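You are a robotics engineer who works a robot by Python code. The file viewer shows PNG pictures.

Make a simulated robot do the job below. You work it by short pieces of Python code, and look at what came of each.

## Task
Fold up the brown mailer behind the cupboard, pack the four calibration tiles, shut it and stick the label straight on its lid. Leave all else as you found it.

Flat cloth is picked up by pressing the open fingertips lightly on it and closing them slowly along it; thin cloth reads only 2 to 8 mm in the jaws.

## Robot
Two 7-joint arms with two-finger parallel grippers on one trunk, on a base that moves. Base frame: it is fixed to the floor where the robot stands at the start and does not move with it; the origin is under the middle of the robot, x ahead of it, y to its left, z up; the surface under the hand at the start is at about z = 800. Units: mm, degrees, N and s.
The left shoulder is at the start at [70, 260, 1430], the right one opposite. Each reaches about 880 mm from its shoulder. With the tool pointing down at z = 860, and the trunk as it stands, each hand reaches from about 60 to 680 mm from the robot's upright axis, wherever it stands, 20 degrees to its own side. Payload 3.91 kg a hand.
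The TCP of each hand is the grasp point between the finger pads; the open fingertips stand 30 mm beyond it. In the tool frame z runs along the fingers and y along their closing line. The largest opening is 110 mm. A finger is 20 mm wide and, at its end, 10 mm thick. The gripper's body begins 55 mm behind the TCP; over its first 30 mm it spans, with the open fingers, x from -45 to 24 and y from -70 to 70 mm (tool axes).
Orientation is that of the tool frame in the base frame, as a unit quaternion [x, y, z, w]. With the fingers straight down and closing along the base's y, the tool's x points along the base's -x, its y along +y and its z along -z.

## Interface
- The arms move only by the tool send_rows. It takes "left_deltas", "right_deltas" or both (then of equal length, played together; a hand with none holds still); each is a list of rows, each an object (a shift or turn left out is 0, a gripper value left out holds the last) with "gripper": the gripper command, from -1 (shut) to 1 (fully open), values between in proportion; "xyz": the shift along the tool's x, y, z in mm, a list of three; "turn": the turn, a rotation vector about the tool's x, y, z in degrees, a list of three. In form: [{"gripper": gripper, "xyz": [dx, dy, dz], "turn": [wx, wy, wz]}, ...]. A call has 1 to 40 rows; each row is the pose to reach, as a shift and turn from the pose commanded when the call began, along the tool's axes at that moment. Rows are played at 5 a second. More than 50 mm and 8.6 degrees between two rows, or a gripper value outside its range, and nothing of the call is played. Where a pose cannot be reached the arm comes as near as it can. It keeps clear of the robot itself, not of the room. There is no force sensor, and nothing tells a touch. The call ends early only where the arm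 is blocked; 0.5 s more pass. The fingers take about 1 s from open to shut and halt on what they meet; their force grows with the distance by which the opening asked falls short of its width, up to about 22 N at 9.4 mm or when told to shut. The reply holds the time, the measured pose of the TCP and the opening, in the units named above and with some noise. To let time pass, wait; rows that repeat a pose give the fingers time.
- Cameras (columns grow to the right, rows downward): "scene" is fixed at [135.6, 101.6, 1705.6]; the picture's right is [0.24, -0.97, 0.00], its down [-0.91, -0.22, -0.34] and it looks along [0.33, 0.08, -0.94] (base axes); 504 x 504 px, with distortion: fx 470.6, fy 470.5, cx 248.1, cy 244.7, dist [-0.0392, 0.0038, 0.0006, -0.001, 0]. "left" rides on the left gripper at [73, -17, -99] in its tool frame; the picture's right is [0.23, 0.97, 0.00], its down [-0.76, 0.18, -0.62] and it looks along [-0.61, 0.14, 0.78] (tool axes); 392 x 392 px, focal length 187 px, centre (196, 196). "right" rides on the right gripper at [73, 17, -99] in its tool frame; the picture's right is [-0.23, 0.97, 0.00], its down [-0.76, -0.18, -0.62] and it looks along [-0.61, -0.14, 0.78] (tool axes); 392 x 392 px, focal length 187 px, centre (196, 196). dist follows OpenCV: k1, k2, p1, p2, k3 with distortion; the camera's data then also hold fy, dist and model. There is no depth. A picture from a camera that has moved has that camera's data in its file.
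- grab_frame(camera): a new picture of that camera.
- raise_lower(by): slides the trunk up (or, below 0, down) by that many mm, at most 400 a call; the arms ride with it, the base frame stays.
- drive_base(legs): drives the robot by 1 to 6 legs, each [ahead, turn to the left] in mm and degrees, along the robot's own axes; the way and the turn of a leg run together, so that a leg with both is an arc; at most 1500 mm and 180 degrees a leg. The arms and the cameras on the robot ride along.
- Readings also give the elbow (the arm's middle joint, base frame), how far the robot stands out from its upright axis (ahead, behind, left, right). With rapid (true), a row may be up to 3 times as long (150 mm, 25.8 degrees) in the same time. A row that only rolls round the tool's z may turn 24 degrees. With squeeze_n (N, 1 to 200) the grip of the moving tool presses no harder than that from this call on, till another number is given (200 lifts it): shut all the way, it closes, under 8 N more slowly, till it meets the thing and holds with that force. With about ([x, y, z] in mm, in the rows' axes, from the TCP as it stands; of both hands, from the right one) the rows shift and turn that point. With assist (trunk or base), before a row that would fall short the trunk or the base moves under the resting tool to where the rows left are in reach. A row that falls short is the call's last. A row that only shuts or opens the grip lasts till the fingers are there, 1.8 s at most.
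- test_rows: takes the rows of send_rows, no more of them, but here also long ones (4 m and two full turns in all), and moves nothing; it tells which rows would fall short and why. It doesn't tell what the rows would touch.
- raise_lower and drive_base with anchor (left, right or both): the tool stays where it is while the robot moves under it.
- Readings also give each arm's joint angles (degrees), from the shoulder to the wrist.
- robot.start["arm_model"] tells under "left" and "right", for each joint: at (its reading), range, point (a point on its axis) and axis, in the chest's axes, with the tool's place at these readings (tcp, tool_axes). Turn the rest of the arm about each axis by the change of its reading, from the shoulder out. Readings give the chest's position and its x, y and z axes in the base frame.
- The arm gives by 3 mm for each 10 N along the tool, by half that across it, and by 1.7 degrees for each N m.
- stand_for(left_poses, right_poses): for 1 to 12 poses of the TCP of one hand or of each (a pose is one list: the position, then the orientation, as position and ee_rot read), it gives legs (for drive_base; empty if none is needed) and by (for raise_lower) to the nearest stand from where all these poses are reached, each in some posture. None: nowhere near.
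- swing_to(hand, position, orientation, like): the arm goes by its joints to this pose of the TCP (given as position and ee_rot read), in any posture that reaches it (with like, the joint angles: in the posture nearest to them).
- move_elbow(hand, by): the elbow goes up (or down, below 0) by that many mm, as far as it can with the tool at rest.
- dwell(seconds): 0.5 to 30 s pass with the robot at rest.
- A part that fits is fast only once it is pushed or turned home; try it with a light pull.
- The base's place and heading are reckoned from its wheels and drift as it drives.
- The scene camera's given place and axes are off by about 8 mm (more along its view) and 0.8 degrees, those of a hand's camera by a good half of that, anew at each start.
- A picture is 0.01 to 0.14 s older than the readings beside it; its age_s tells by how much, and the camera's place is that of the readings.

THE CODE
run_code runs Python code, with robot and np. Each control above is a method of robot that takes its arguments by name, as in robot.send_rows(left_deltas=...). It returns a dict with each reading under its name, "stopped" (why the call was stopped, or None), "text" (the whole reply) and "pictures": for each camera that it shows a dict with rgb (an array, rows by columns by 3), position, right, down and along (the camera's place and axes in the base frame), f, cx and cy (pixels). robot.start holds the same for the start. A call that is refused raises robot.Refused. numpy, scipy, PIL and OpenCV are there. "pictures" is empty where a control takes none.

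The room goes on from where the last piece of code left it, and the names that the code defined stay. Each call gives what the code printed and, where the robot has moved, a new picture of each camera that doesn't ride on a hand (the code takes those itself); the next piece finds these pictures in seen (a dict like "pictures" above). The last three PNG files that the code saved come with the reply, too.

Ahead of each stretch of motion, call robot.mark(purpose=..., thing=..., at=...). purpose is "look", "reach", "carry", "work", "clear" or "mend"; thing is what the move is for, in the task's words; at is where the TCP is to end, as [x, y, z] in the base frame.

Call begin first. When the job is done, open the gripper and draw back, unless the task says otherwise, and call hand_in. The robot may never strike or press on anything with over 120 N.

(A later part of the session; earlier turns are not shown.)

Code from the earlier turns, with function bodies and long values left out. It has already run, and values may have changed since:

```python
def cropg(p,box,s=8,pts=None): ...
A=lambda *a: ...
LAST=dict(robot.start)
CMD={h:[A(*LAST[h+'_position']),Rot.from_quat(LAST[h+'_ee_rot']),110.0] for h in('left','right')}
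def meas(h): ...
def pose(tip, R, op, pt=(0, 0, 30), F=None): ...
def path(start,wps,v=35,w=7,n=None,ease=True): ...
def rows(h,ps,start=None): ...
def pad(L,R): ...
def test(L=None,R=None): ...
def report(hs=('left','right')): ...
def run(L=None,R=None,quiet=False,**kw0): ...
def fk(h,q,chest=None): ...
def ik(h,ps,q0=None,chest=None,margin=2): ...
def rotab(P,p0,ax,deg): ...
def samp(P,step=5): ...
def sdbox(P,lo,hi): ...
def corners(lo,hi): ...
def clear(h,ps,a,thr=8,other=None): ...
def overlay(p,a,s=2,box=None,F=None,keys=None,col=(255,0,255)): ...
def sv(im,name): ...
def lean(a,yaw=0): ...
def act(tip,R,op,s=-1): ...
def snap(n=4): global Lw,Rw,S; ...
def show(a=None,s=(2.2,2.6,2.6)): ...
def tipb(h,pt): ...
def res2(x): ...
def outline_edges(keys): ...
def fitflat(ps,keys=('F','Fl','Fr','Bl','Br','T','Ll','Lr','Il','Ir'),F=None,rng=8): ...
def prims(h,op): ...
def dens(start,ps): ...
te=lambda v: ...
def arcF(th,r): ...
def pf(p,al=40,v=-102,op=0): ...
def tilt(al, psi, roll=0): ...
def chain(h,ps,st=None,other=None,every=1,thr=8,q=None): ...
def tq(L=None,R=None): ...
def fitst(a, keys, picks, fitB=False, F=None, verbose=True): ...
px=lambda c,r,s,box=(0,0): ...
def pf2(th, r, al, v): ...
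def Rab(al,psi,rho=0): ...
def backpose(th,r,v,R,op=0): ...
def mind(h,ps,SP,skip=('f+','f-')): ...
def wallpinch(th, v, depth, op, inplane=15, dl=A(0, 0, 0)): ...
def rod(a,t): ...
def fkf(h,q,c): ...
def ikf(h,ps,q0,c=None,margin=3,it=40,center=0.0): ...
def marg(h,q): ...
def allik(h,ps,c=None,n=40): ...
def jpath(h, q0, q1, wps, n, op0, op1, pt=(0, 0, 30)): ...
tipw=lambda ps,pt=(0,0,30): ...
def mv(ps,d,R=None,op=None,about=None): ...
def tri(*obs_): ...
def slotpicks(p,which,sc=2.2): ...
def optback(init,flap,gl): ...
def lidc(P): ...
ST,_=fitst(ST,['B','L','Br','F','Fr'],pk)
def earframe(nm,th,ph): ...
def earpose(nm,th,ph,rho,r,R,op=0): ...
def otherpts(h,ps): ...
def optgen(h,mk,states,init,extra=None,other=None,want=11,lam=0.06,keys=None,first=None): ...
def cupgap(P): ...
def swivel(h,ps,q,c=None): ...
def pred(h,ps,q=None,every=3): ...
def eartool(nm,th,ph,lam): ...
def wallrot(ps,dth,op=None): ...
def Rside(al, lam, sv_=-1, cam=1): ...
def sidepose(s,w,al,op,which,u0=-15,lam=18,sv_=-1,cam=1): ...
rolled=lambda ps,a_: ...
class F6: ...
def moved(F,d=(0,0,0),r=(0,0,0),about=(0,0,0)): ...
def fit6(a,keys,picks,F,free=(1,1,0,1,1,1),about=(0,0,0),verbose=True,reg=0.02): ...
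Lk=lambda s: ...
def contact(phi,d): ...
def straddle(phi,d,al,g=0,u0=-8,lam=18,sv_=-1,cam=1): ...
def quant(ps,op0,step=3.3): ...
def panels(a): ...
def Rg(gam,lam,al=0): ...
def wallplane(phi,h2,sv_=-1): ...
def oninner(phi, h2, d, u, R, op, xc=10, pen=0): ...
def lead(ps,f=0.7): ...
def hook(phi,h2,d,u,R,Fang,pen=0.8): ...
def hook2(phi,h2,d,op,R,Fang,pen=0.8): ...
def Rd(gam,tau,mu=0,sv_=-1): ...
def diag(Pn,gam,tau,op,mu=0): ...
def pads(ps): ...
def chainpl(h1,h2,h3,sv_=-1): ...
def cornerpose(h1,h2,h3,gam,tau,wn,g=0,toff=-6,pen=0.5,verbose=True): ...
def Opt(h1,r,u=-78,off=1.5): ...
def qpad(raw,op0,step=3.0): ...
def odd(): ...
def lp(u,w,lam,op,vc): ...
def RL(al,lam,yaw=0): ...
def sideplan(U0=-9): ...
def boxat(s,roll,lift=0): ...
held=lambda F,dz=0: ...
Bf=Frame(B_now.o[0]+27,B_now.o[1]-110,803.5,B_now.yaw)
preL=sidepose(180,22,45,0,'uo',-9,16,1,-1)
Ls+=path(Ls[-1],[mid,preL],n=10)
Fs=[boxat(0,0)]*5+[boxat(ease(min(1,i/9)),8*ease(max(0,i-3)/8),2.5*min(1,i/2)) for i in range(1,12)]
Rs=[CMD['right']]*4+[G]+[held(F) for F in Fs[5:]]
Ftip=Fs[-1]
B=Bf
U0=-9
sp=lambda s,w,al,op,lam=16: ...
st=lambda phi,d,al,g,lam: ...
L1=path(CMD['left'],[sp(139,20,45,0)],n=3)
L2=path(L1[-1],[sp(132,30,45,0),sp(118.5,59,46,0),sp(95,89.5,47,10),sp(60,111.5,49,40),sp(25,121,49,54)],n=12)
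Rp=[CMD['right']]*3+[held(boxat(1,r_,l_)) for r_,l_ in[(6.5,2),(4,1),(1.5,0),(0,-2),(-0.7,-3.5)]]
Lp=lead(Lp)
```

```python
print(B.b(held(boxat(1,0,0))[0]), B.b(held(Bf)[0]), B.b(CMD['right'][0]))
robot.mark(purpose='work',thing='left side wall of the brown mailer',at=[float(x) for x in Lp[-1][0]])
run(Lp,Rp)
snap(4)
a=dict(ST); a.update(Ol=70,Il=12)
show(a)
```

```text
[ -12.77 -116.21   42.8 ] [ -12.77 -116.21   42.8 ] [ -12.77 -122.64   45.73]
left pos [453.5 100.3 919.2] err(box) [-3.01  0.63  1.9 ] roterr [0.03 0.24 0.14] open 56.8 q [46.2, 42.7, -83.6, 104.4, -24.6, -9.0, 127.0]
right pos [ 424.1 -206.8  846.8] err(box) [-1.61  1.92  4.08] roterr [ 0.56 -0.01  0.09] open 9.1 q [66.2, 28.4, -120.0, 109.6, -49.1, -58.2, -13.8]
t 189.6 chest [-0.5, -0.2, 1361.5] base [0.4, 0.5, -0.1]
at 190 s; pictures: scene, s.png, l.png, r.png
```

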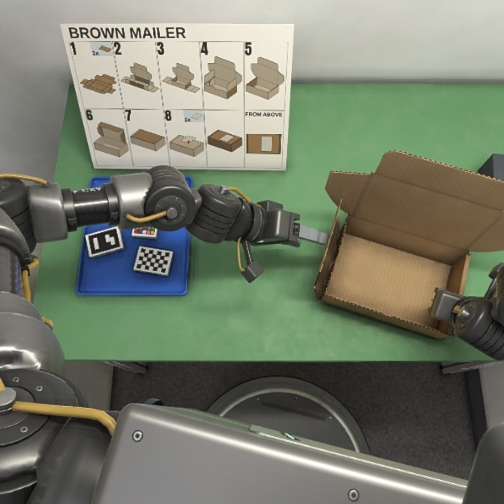

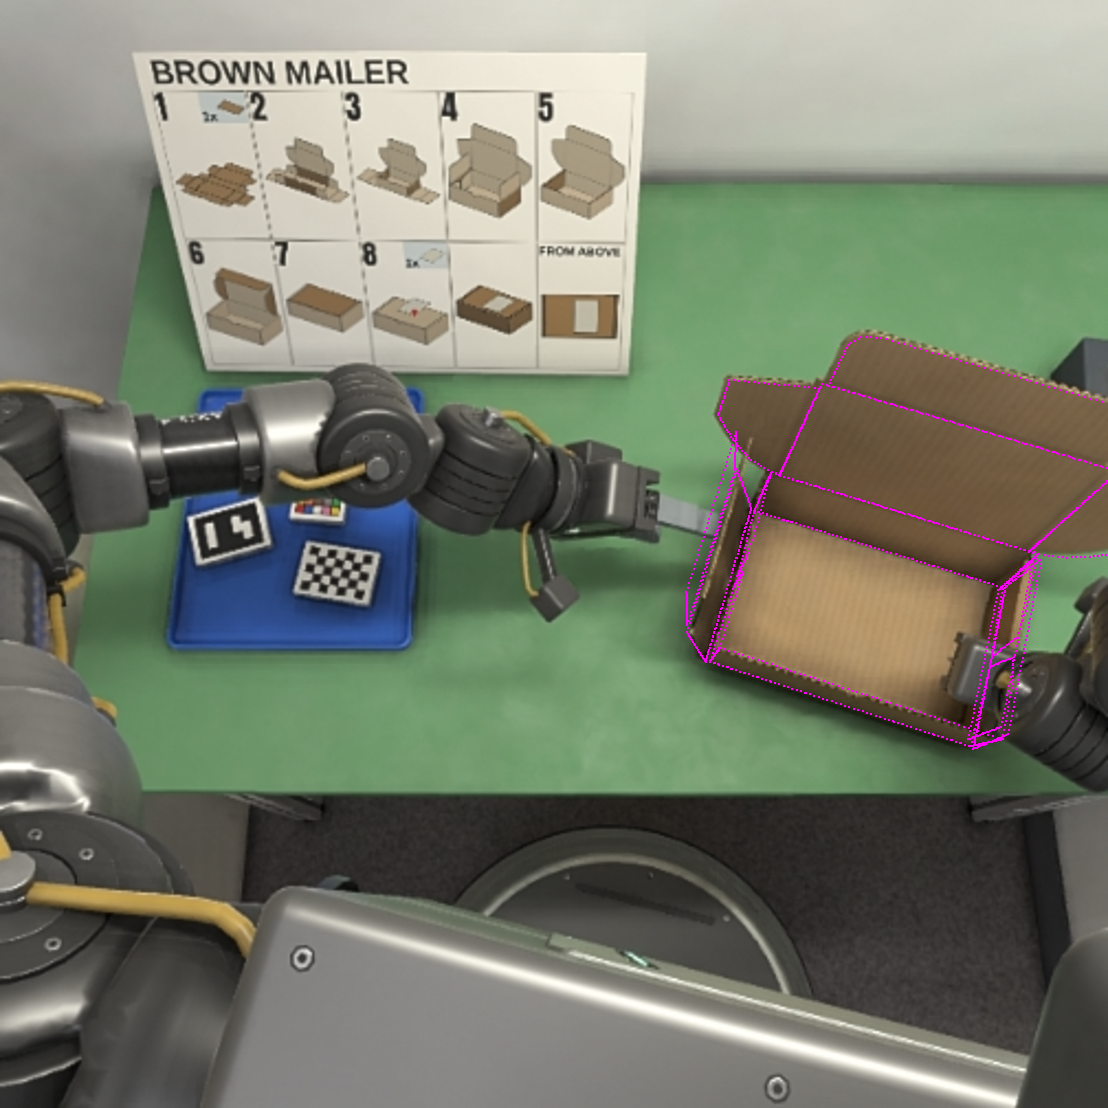

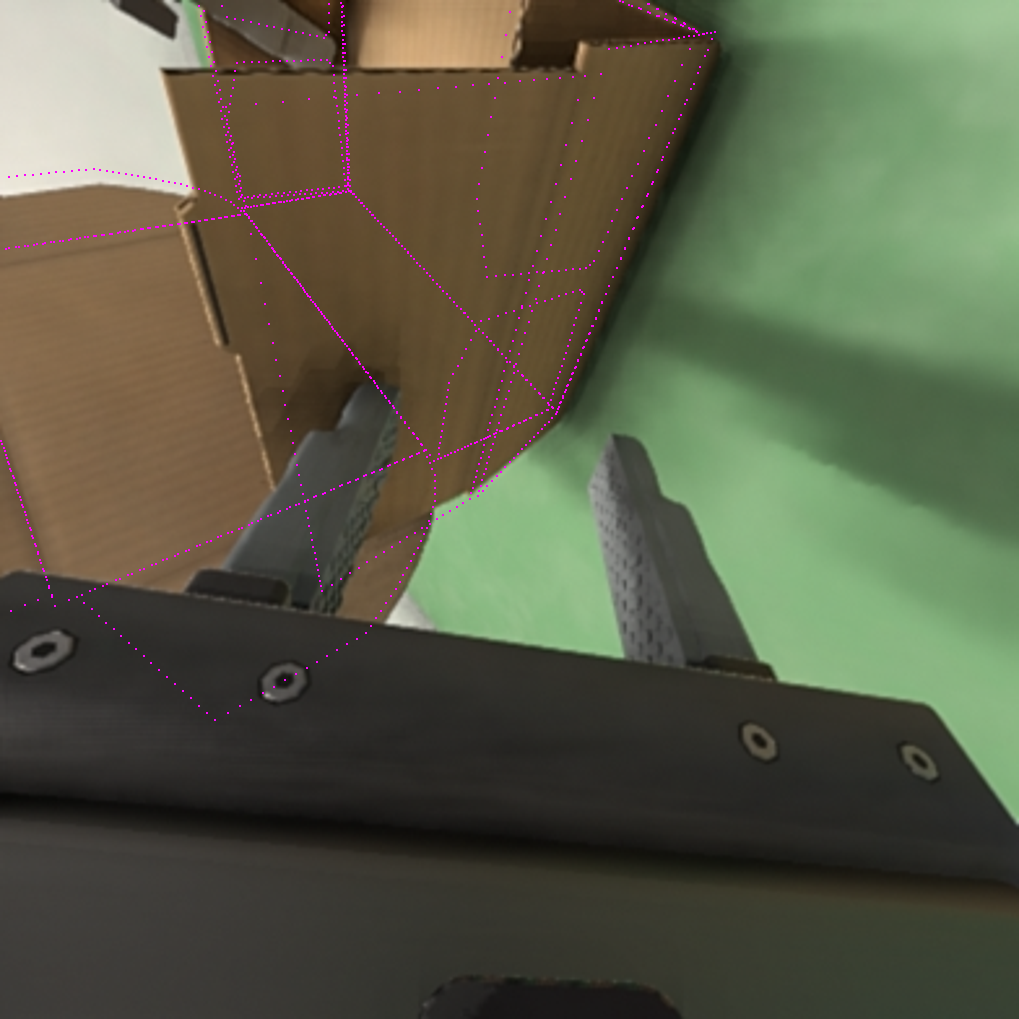

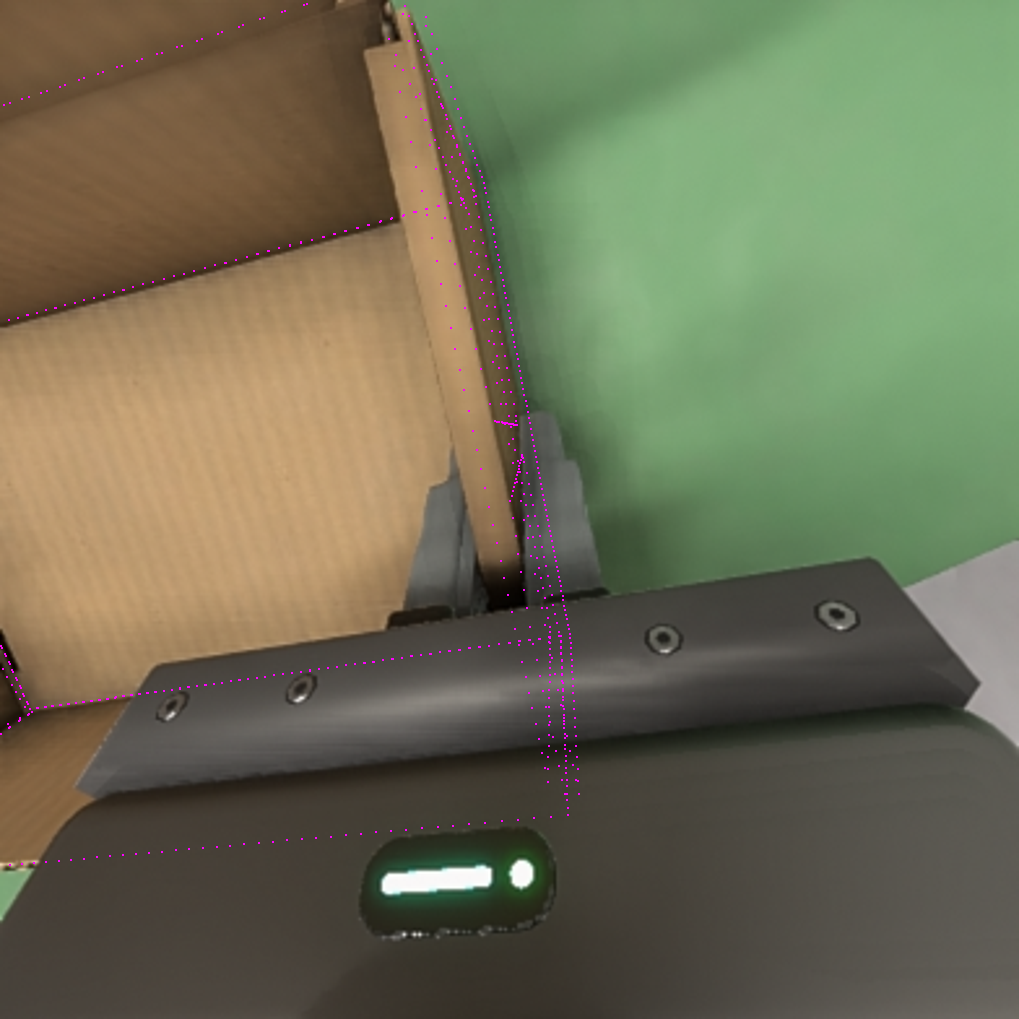

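```python
a=dict(ST); a.update(Ol=72,Il=22,Sl=8)
box=(300,180,500,350)
sv(cropg(S,box,6),'s.png')
sv(cropg(Lw,(50,0,300,210),5),'l.png')
print(panels(a)['Ol'],panels(a)['Il'])
```

```text
[[-78.   121.    -1.3 ]
 [ 78.   121.    -1.3 ]
 [ 78.   144.18  70.03]
 [-78.   144.18  70.03]] [[-74.   145.3   76.43]
 [ 74.   145.3   76.43]
 [ 71.5  140.21 149.25]
 [-71.5  140.21 149.25]]
at 190 s; pictures: s.png, l.png
```

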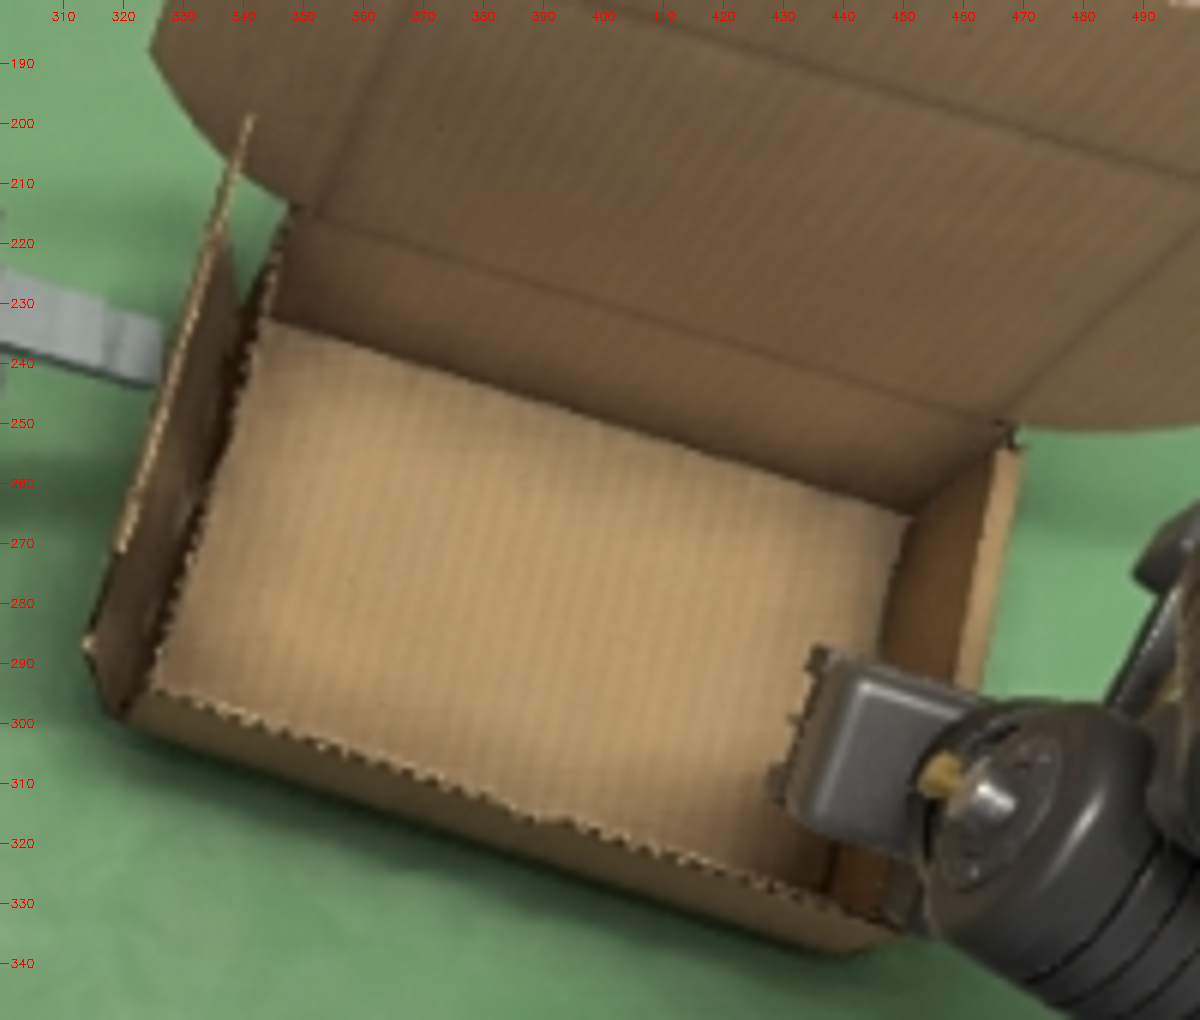

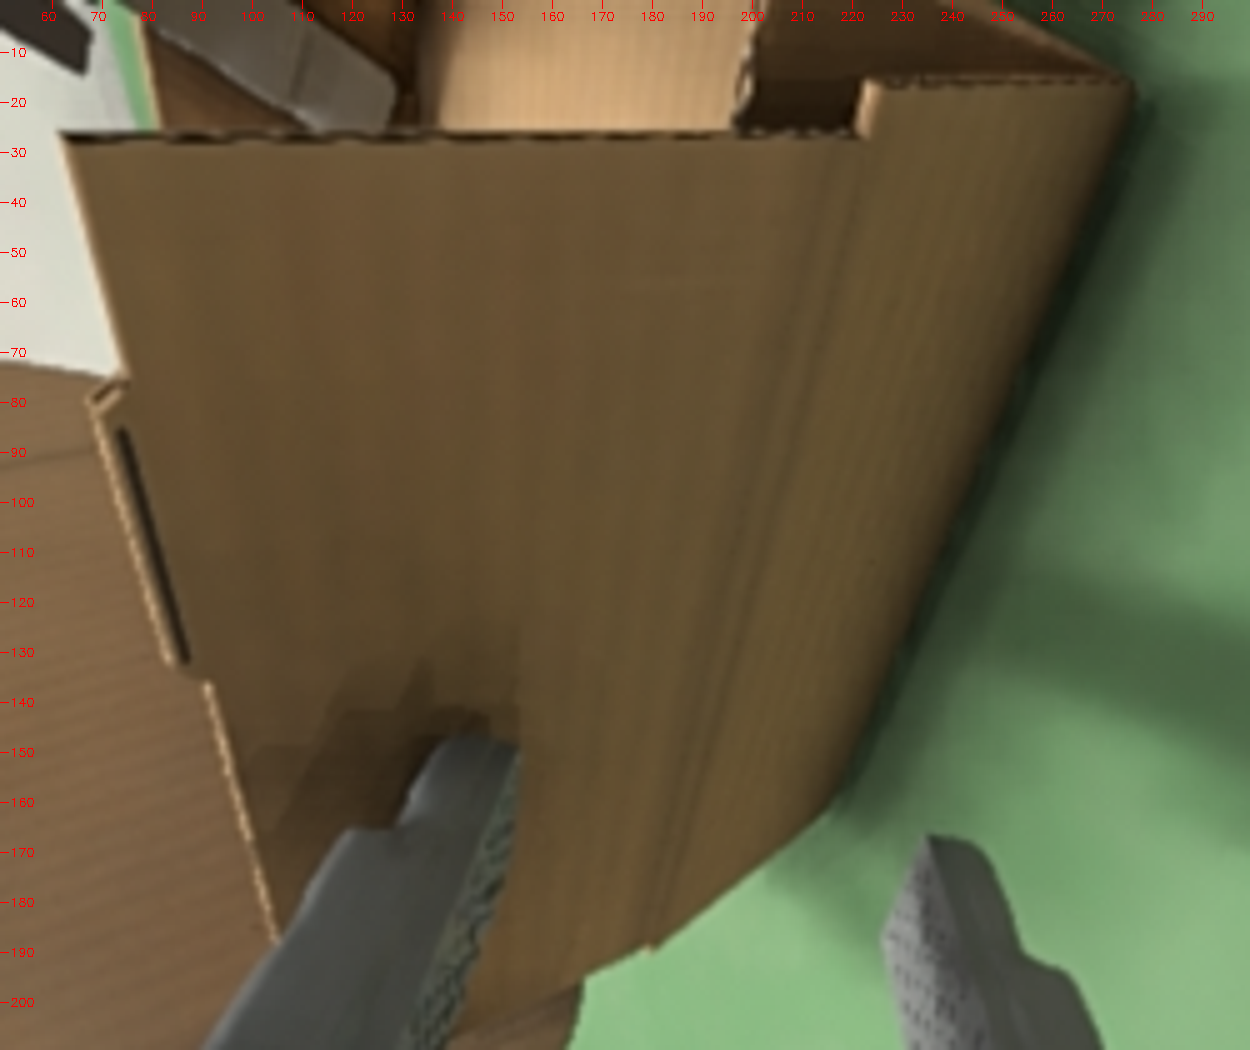

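```python
bs=(300,180); bl=(50,0)
P=[(S,px(252,116,6,bs),'Il',2),(S,px(122,552,6,bs),'Il',3),(S,px(88,645,6,bs),'Ol',3),(S,px(152,688,6,bs),'F',2),(S,px(907,517,6,bs),None,(75,-113.5,0)),
   (S,px(300,328,6,bs),None,None)][:-1]
P+=[(S,px(500,395,6,bs),'base',(1,2)),(S,px(500,808,6,bs),'F',(1,2)),(S,px(800,898,6,bs),'F',(1,2)),(S,px(700,322,6,bs),'B',(1,2)),(S,px(400,231,6,bs),'B',(1,2)),
    (Lw,px(62,132,5,bl),'Il',3),(Lw,px(868,82,5,bl),'Ol',3),(Lw,px(1130,80,5,bl),'Ol',0),(Lw,px(652,948,5,bl),'Ol',2),(Lw,px(262,900,5,bl),'Il',(2,3))]
a2,F2=fit6(a,['Ol','Il','F','B'],P,B,free=(1,1,0,1,0,1),about=(0,-122,0))
sv(overlay(S,a2,6,box,F2),'s.png'); sv(overlay(Lw,a2,2.6,F=F2),'l.png')
print(B.b(F2.w((0,121,0))),B.b(F2.w((76,121,0))),B.b(F2.w((-76,121,0))))
```

```text
Traceback (most recent call last):
  File "code137", line 6, in <module>
    a2,F2=fit6(a,['Ol','Il','F','B'],P,B,free=(1,1,0,1,0,1),about=(0,-122,0))
          ~~~~^^^^^^^^^^^^^^^^^^^^^^^^^^^^^^^^^^^^^^^^^^^^^^^^^^^^^^^^^^^^^^^
  File "code79", line 24, in fit6
    so=least_squares(f,[a.get(k,0.) for k in keys]+[0.]*len(idx))
  File "code79", line 20, in f
    P_,Q_=FF.w(Pn[k][i[0]]),FF.w(Pn[k][i[1]]); n=unit(np.cross(d,Q_-P_)); r.append(wt*n@(P_-p['position']))
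               ~~^^^
KeyError: None
at 190 s; pictures: none, as the robot has not moved
```

```python
P[4]=(S,px(907,517,6,bs),None,A(75,-113.5,0))
a2,F2=fit6(a,['Ol','Il','F','B'],P,B,free=(1,1,0,1,0,1),about=(0,-122,0))
sv(overlay(S,a2,6,box,F2),'s.png'); sv(overlay(Lw,a2,2.6,F=F2),'l.png')
print(B.b(F2.w((0,121,0))),B.b(F2.w((76,121,0))),B.b(F2.w((-76,121,0))))
```

```text
{'Ol': 75.4, 'Il': 14.1, 'F': 82.7, 'B': 84.1} d [0.33 3.18 0.   0.17 0.   0.1 ] res [ 0.4 -1.5  0.1 -0.8 -0.3 -0.  -0.2  0.4  0.4 -0.3  1.5  0.7 -0.3 -0.   0.  -0.4 -0.8  0.9 -0.3  0.6 -0.8 -0.6 -0.5  0.3]
[ -0.1  124.18   0.72] [ 75.9  124.31   0.72] [-76.1  124.04   0.72]
at 190 s; pictures: s.png, l.png
```

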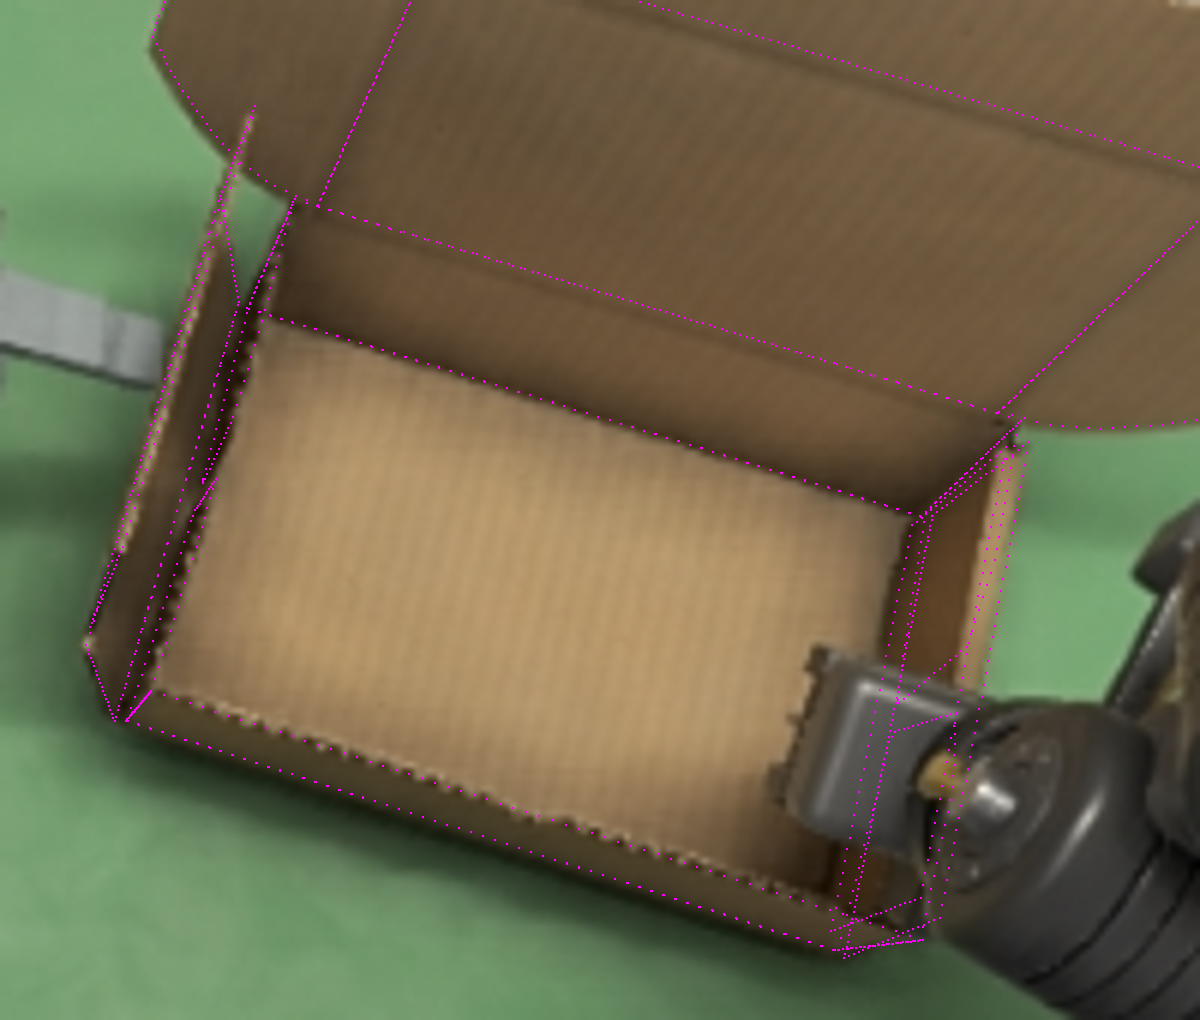

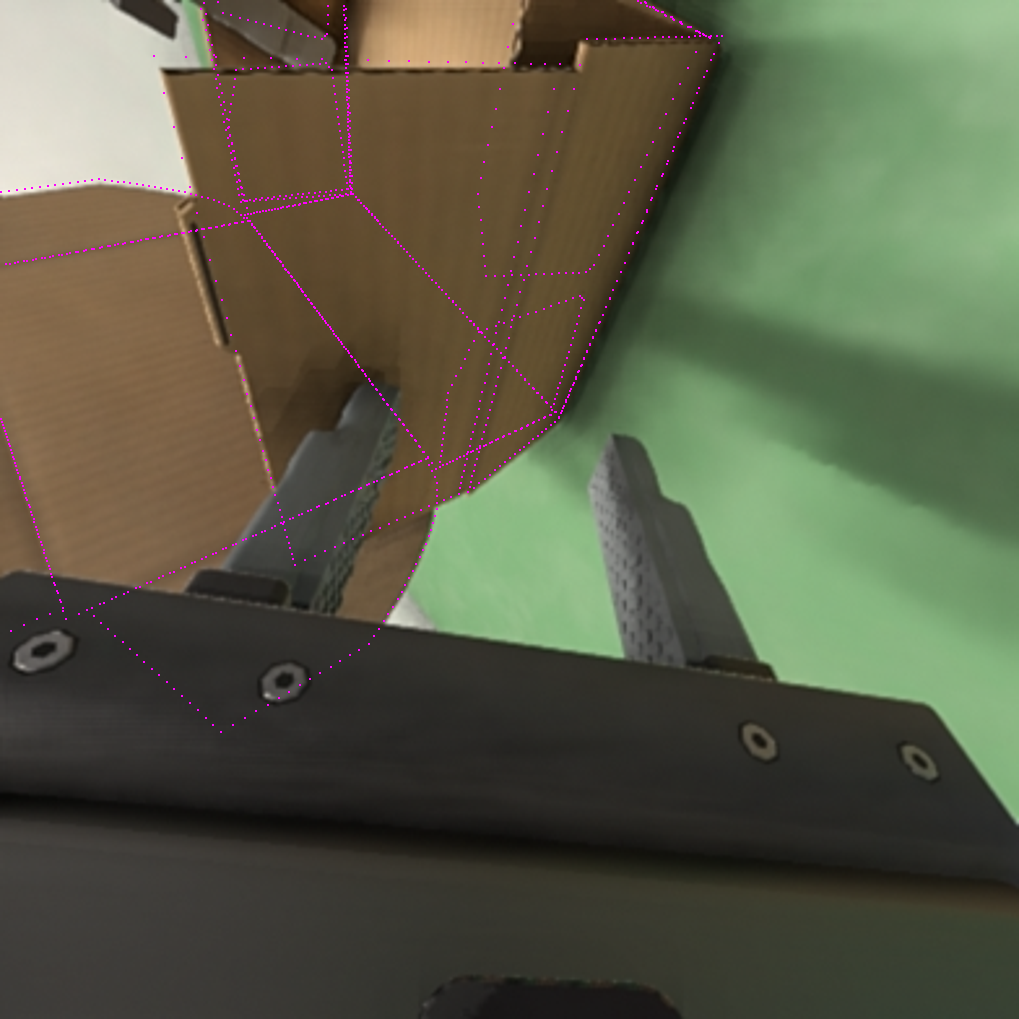

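```python
B=moved(B,(0.3,3.0,0),(0,0,0.1),(0,-122,0))
ST.update(F=83.5,B=84.5,Ol=75,Il=14)
wp=[sp(-10,121,48,64),st(55,46,46,3,18),st(75,47,35,1,19),st(95,47,22,0,20),st(108,46,15,0,21)]
for p_ in wp: print(pads(p_),round(p_[2],1))
raw=path(CMD['left'],wp,n=14)
Lp=qpad(lead(raw),CMD['left'][2])
for p_ in Lp: print(pads(p_),round(p_[2],1))
print(tq(Lp)); pred('left',Lp)
for phi,p_ in zip((25,55,75,95,108),wp):
    a=dict(ST); a.update(Ol=90,Il=phi); print(phi,clear('left',p_,a,8,CMD['right']))
```

```text
[array([ 10.2, 164.6,  69.7]), array([ -9. , 160.5,  66. ]), array([ 10.2, 121.8, 117.3]), array([ -9. , 117.7, 113.6])] 64.0
[array([ 10. , 129.9,  65.3]), array([ -9. , 125.5,  61. ]), array([ 10. ,  85.6, 111.2]), array([ -9. ,  81.2, 106.9])] 63.8
[array([  9.9, 127.2,  61.6]), array([ -9. , 123.5,  56.2]), array([ 9.9, 75.8, 97.6]), array([-9. , 72. , 92.3])] 62.8
[array([  9.8, 125.1,  60.1]), array([ -9. , 122.5,  53.8]), array([ 9.8, 71.8, 81.6]), array([-9. , 69.3, 75.3])] 57.4
[array([  9.7, 124.4,  57.8]), array([ -9. , 122.5,  50.9]), array([ 9.7, 73.4, 71.5]), array([-9. , 71.5, 64.5])] 52.8
[array([ 10.4, 181.4,  72.2]), array([ -8.8, 177.3,  68.6]), array([ 10.4, 140.2, 119. ]), array([ -8.8, 136.1, 115.3])] 62.3
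[array([ 10.3, 169.2,  70.3]), array([ -8.9, 165.1,  66.6]), array([ 10.3, 127.7, 116.7]), array([ -8.9, 123.6, 113. ])] 62.3
[array([ 10.2, 153.6,  68.6]), array([ -9. , 149.4,  64.7]), array([ 10.2, 111.5, 114.4]), array([ -9. , 107.3, 110.6])] 62.3
[array([ 10. , 135.8,  66.5]), array([ -9. , 131.5,  62.3]), array([ 10. ,  93. , 111.7]), array([ -9.1,  88.6, 107.5])] 62.3
[array([ 10. , 128.7,  64.6]), array([ -9. , 124.4,  60.2]), array([ 10. ,  84.3, 108.3]), array([ -9. ,  79.9, 103.8])] 62.3
[array([  9.9, 127.4,  63.3]), array([ -9. , 123.3,  58.4]), array([  9.9,  80.2, 103.9]), array([-9.1, 76.1, 99.1])] 62.3
[array([  9.9, 127.2,  62.2]), array([ -9. , 123.3,  57. ]), array([ 9.9, 77.4, 99.7]), array([-9. , 73.6, 94.6])] 62.3
[array([  9.9, 126.6,  61.5]), array([ -9., 123.,  56.]), array([ 9.9, 74.5, 95.6]), array([-9. , 70.9, 90.1])] 62.3
[array([  9.9, 125.8,  61.1]), array([ -9. , 122.5,  55.3]), array([ 9.9, 71.6, 91.9]), array([-9. , 68.3, 86.1])] 62.3
[array([  9.9, 125.1,  60.9]), array([ -8.9, 122.1,  54.8]), array([ 9.9, 72.7, 86.5]), array([-9. , 69.7, 80.4])] 58.3
[array([  9.8, 124.6,  60.5]), array([ -9. , 122. ,  54.2]), array([ 9.8, 70.8, 83. ]), array([-9. , 68.2, 76.7])] 58.3
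[array([  9.8, 124.3,  59.8]), array([ -9. , 121.9,  53.2]), array([ 9.8, 72.6, 78.3]), array([-9. , 70.3, 71.8])] 54.9
[array([  9.7, 124. ,  58.8]), array([ -9. , 122. ,  52.1]), array([ 9.7, 71.6, 75. ]), array([-9. , 69.5, 68.3])] 54.9
[array([  9.7, 124.4,  57.8]), array([ -9. , 122.5,  50.9]), array([ 9.7, 71.4, 72. ]), array([-9. , 69.5, 65.1])] 54.9
OK
   0 [ 46.  41. -84. 104. -25. -10. 127.] [ 292.  485. 1153.] 0.0
   3 [ 45.  35. -84. 103. -25. -19. 128.] [ 306.  450. 1133.] 0.0
   6 [ 48.  30. -85. 105. -32. -31. 132.] [ 327.  421. 1134.] 0.0
   9 [ 51.  24. -87. 104. -44. -42. 140.] [ 351.  383. 1139.] 0.0
   12 [ 53.  18. -87. 102. -57. -49. 149.] [ 366.  344. 1140.] 0.0
   13 [ 53.  16. -87. 101. -60. -51. 151.] [ 368.  334. 1140.] 0.0
  min cupboard gap 96 max err 0.0
25 []
55 ['f+/Ol 5', 'f-/Il 2']
75 ['f+/Fl 7', 'f+/Ol 3', 'f-/Il 3']
95 ['f+/Fl 6', 'f+/Ol 3', 'f-/Il 3']
108 ['f+/Fl 6', 'f+/Ol 2', 'f-/Il 3']
at 190 s; pictures: scene
```

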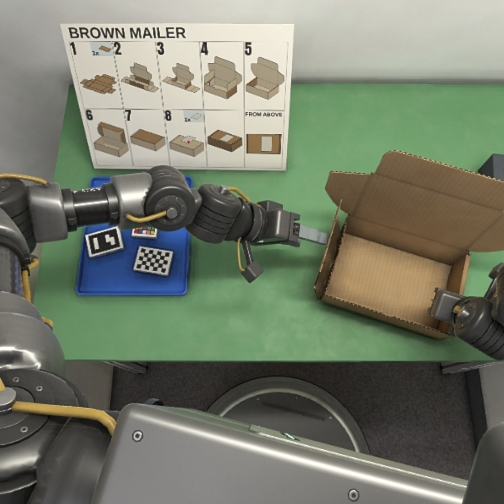

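```python
robot.mark(purpose='work',thing='left inner wall of the brown mailer',at=[float(x) for x in Lp[-1][0]])
run(Lp)
snap(4)
a=dict(ST); a.update(Ol=90,Il=108,Sl=20)
sv(overlay(S,a,6,box),'s.png'); sv(overlay(Lw,a,2.6),'l.png'); sv(overlay(Rw,a,2.6),'r.png')
```

```text
left pos [444.7  14.4 892.9] err(box) [-1.77  1.26  0.91] roterr [-0.04 -0.08  0.01] open 54.8 q [56.1, 15.8, -90.9, 101.7, -58.8, -49.8, 154.4]
right pos [ 424.  -207.2  846.7] err(box) [-1.68  1.51  3.98] roterr [ 0.56 -0.01  0.09] open 9.1 q [66.2, 28.4, -119.9, 109.6, -49.5, -58.3, -13.5]
t 192.9 chest [0.0, -0.2, 1360.4] base [0.4, 0.5, -0.1]
at 193 s; pictures: scene, s.png, l.png, r.png
```

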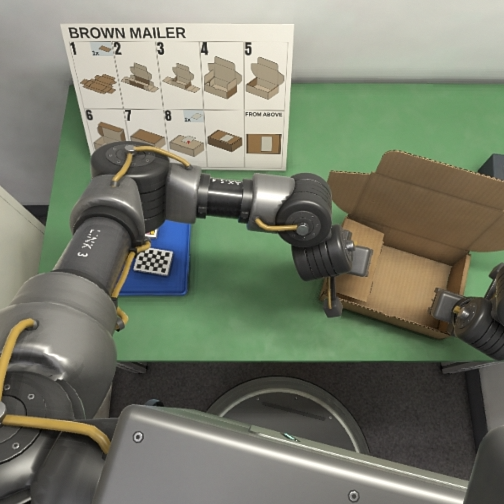

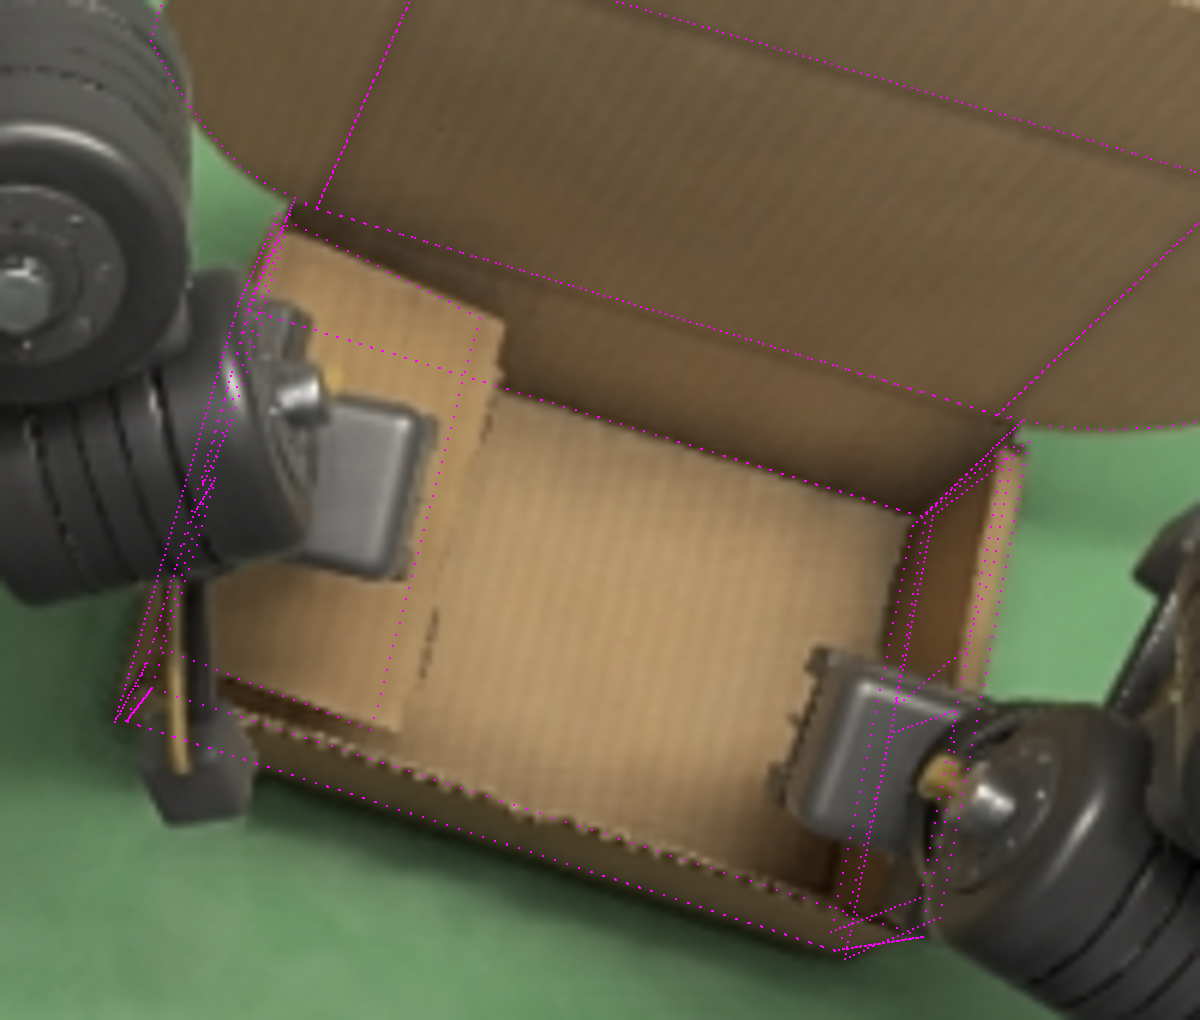

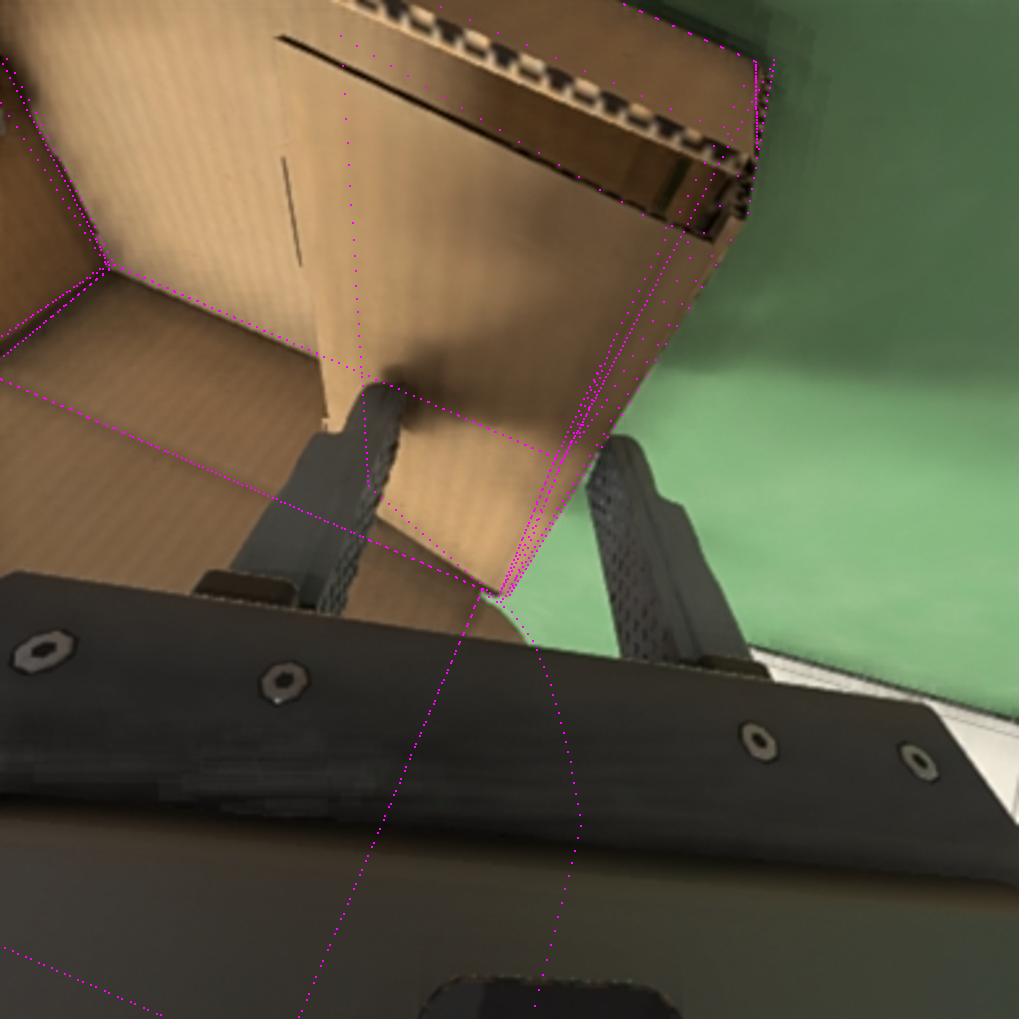

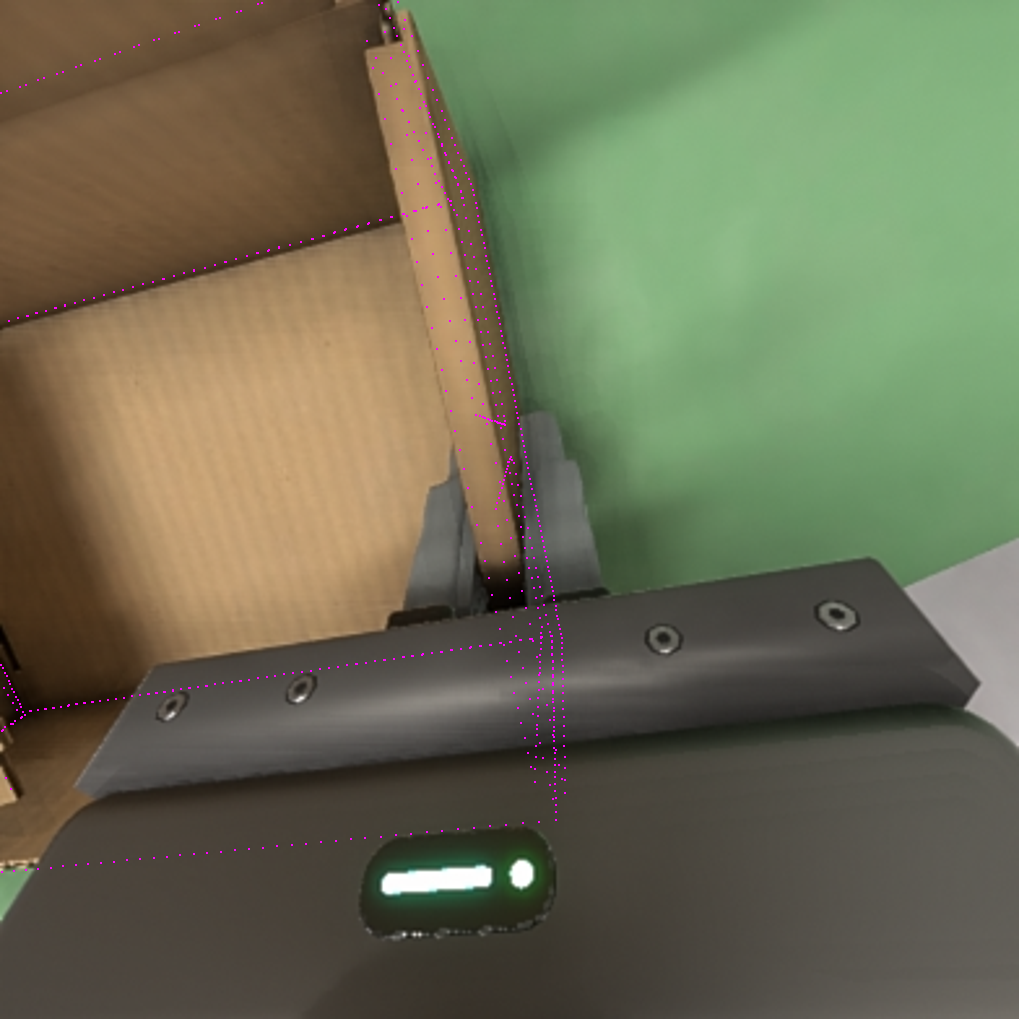

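```python
wp=[st(120,45,8,0,22),st(128,44,5,0,23)]
raw=path(CMD['left'],wp,n=4)
Lp=qpad(raw,CMD['left'][2])
for p_ in Lp: print(pads(p_),round(p_[2],1))
print(tq(Lp))
run(Lp)
snap(4)
a=dict(ST); a.update(Ol=90,Il=128,Sl=75)
sv(overlay(S,a,6,box),'s.png'); sv(overlay(Lw,a,2.6),'l.png')
```

```text
[array([  9.7, 124.1,  57.8]), array([ -8.9, 122.5,  50.7]), array([ 9.7, 70.6, 70. ]), array([-8.9, 69. , 62.9])] 54.9
[array([  9.7, 123.8,  57.1]), array([ -8.9, 122.5,  49.8]), array([ 9.6, 74.9, 65.7]), array([-8.9, 73.6, 58.4])] 49.6
[array([  9.5, 123.4,  55.9]), array([ -9. , 122.5,  48.4]), array([ 9.5, 77.7, 61.6]), array([-9. , 76.8, 54.1])] 46.1
[array([  9.4, 123.2,  54.5]), array([ -9. , 122.5,  46.7]), array([ 9.4, 77.3, 58.5]), array([-9. , 76.6, 50.7])] 46.1
OK
left pos [442.1  12.6 886.1] err(box) [-3.11  1.13  2.5 ] roterr [-0.14  0.15 -0.  ] open 46.2 q [57.0, 8.0, -92.7, 96.6, -73.8, -55.0, 165.7]
right pos [ 424.  -207.2  846.7] err(box) [-1.68  1.51  3.98] roterr [ 0.56 -0.01  0.09] open 9.1 q [66.2, 28.3, -119.9, 109.7, -49.6, -58.4, -13.4]
t 194.1 chest [0.1, -0.6, 1360.4] base [0.4, 0.5, -0.1]
at 194 s; pictures: scene, s.png, l.png
```

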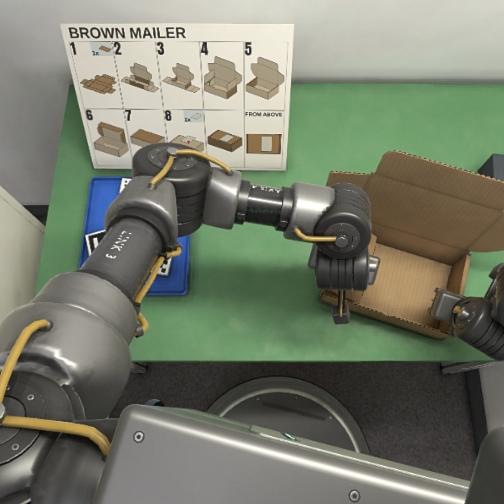

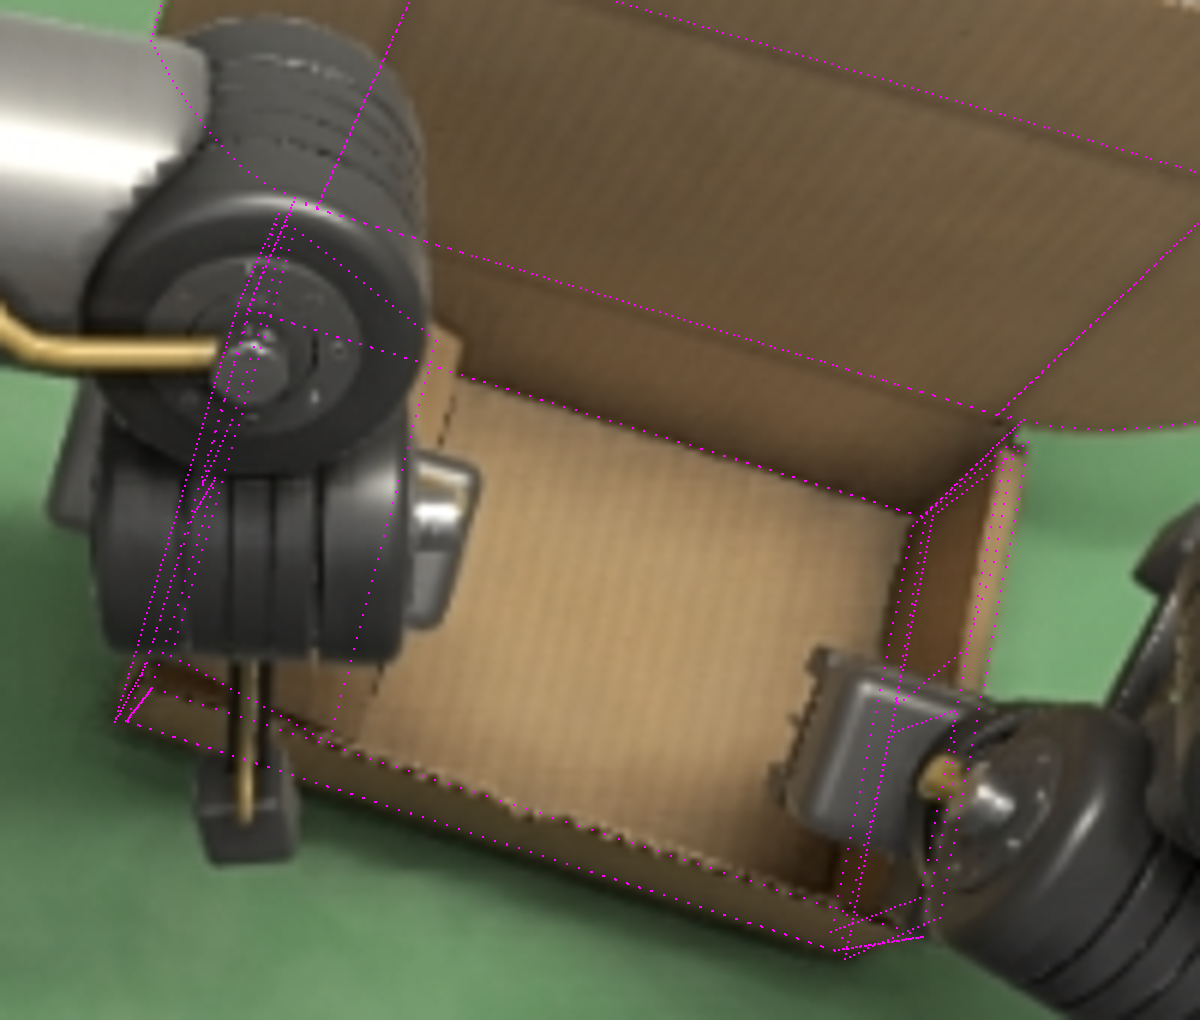

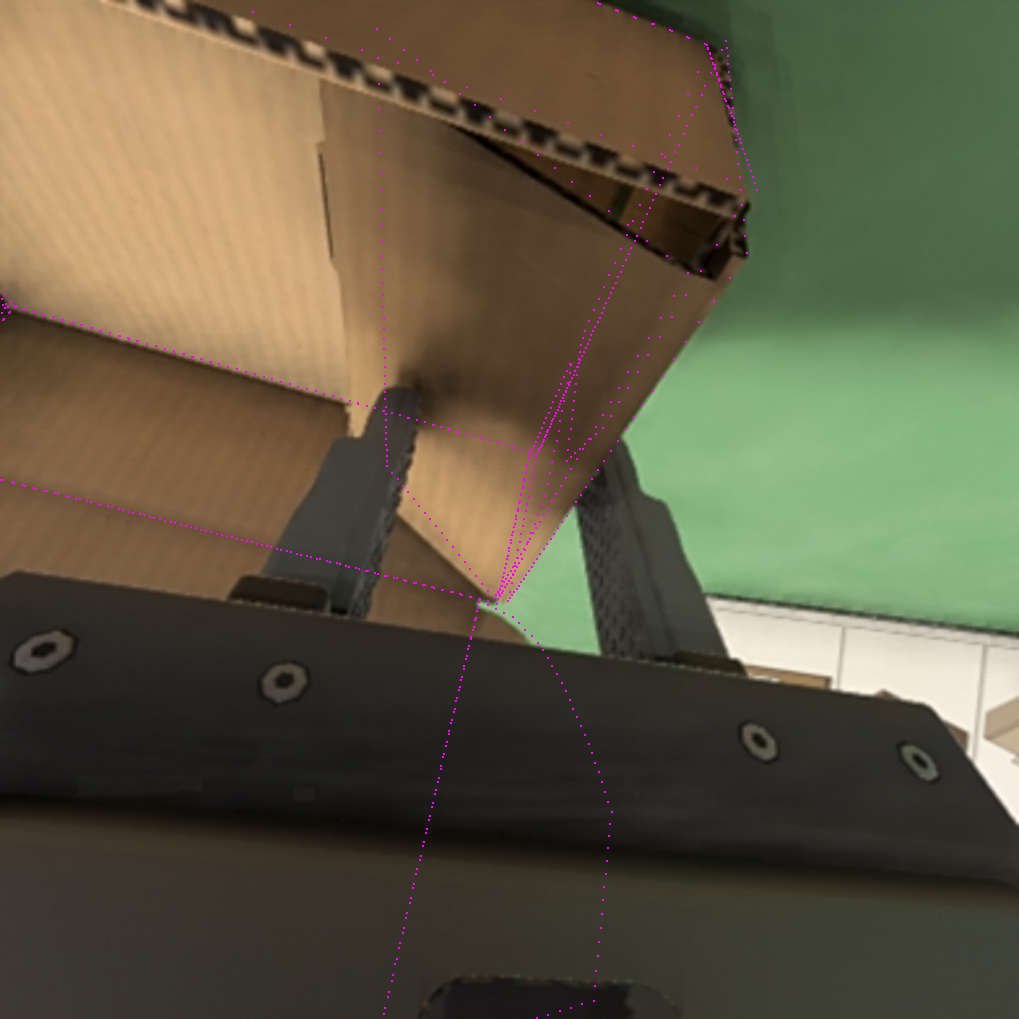

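```python
cl=lambda w,op,lam=30,u=U0:pose((u,122.5-max(op,9)/2,w),Rside(0,lam,1,-1),op,(10,0,30))
wp=[st(140,42,2,0,25),st(155,41,0,0,27),cl(33,14,29),cl(30,0,30)]
for p_ in wp: print(pads(p_),round(p_[2],1))
raw=path(CMD['left'],wp[:3],n=7)+[wp[3]]*2
Lp=raw
for p_ in Lp: print(pads(p_),round(p_[2],1))
print(tq(Lp)); pred('left',Lp)
print(tq(dens(CMD['left'],[cl(30,0),cl(-8,0)])))
```

```text
[array([  9.1, 122.8,  51.7]), array([ -9. , 122.5,  43.3]), array([ 9.1, 87. , 53. ]), array([-9. , 86.7, 44.5])] 35.8
[array([  8.8, 122.5,  47.5]), array([ -9. , 122.5,  38.4]), array([ 8.8, 96. , 47.5]), array([-9. , 96. , 38.4])] 26.5
[array([  8.5, 122.5,  42.7]), array([ -9. , 122.5,  33. ]), array([  8.5, 108.5,  42.7]), array([ -9. , 108.5,  33. ])] 14.0
[array([  8.3, 118. ,  40. ]), array([ -9., 118.,  30.]), array([  8.3, 118. ,  40. ]), array([ -9., 118.,  30.])] 0.0
[array([  9.4, 123.1,  54. ]), array([ -9. , 122.5,  46. ]), array([ 9.4, 79.8, 57.1]), array([-9. , 79.2, 49.2])] 43.4
[array([  9.3, 122.9,  53. ]), array([ -9. , 122.5,  44.8]), array([ 9.3, 83.4, 55.1]), array([-9. , 83. , 46.9])] 39.5
[array([  9.1, 122.8,  51.4]), array([ -9. , 122.5,  42.9]), array([ 9.1, 87.8, 52.5]), array([-9. , 87.6, 44. ])] 34.9
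[array([  8.9, 122.5,  49. ]), array([ -9. , 122.4,  40.1]), array([ 8.9, 92.7, 49.3]), array([-9. , 92.6, 40.5])] 29.9
[array([  8.8, 122.4,  46.5]), array([ -9. , 122.4,  37.3]), array([ 8.8, 98.1, 46.5]), array([-9. , 98.1, 37.3])] 24.3
[array([  8.6, 122.4,  44.3]), array([ -9. , 122.4,  34.8]), array([  8.6, 103.7,  44.3]), array([ -9. , 103.7,  34.8])] 18.7
[array([  8.5, 122.5,  42.7]), array([ -9. , 122.5,  33. ]), array([  8.5, 108.5,  42.7]), array([ -9. , 108.5,  33. ])] 14.0
[array([  8.3, 118. ,  40. ]), array([ -9., 118.,  30.]), array([  8.3, 118. ,  40. ]), array([ -9., 118.,  30.])] 0.0
[array([  8.3, 118. ,  40. ]), array([ -9., 118.,  30.]), array([  8.3, 118. ,  40. ]), array([ -9., 118.,  30.])] 0.0
OK
   0 [ 57.   8. -93.  96. -74. -56. 165.] [ 385.  279. 1150.] 0.0
   3 [ 55.   6. -93.  94. -78. -61. 167.] [ 379.  269. 1141.] 0.0
   6 [ 52.   8. -93.  95. -75. -66. 164.] [ 370.  279. 1128.] 0.0
   8 [ 51.   9. -91.  95. -73. -68. 160.] [ 363.  285. 1120.] 0.0
  min cupboard gap 307 max err 0.0
OK
at 194 s; pictures: scene
```

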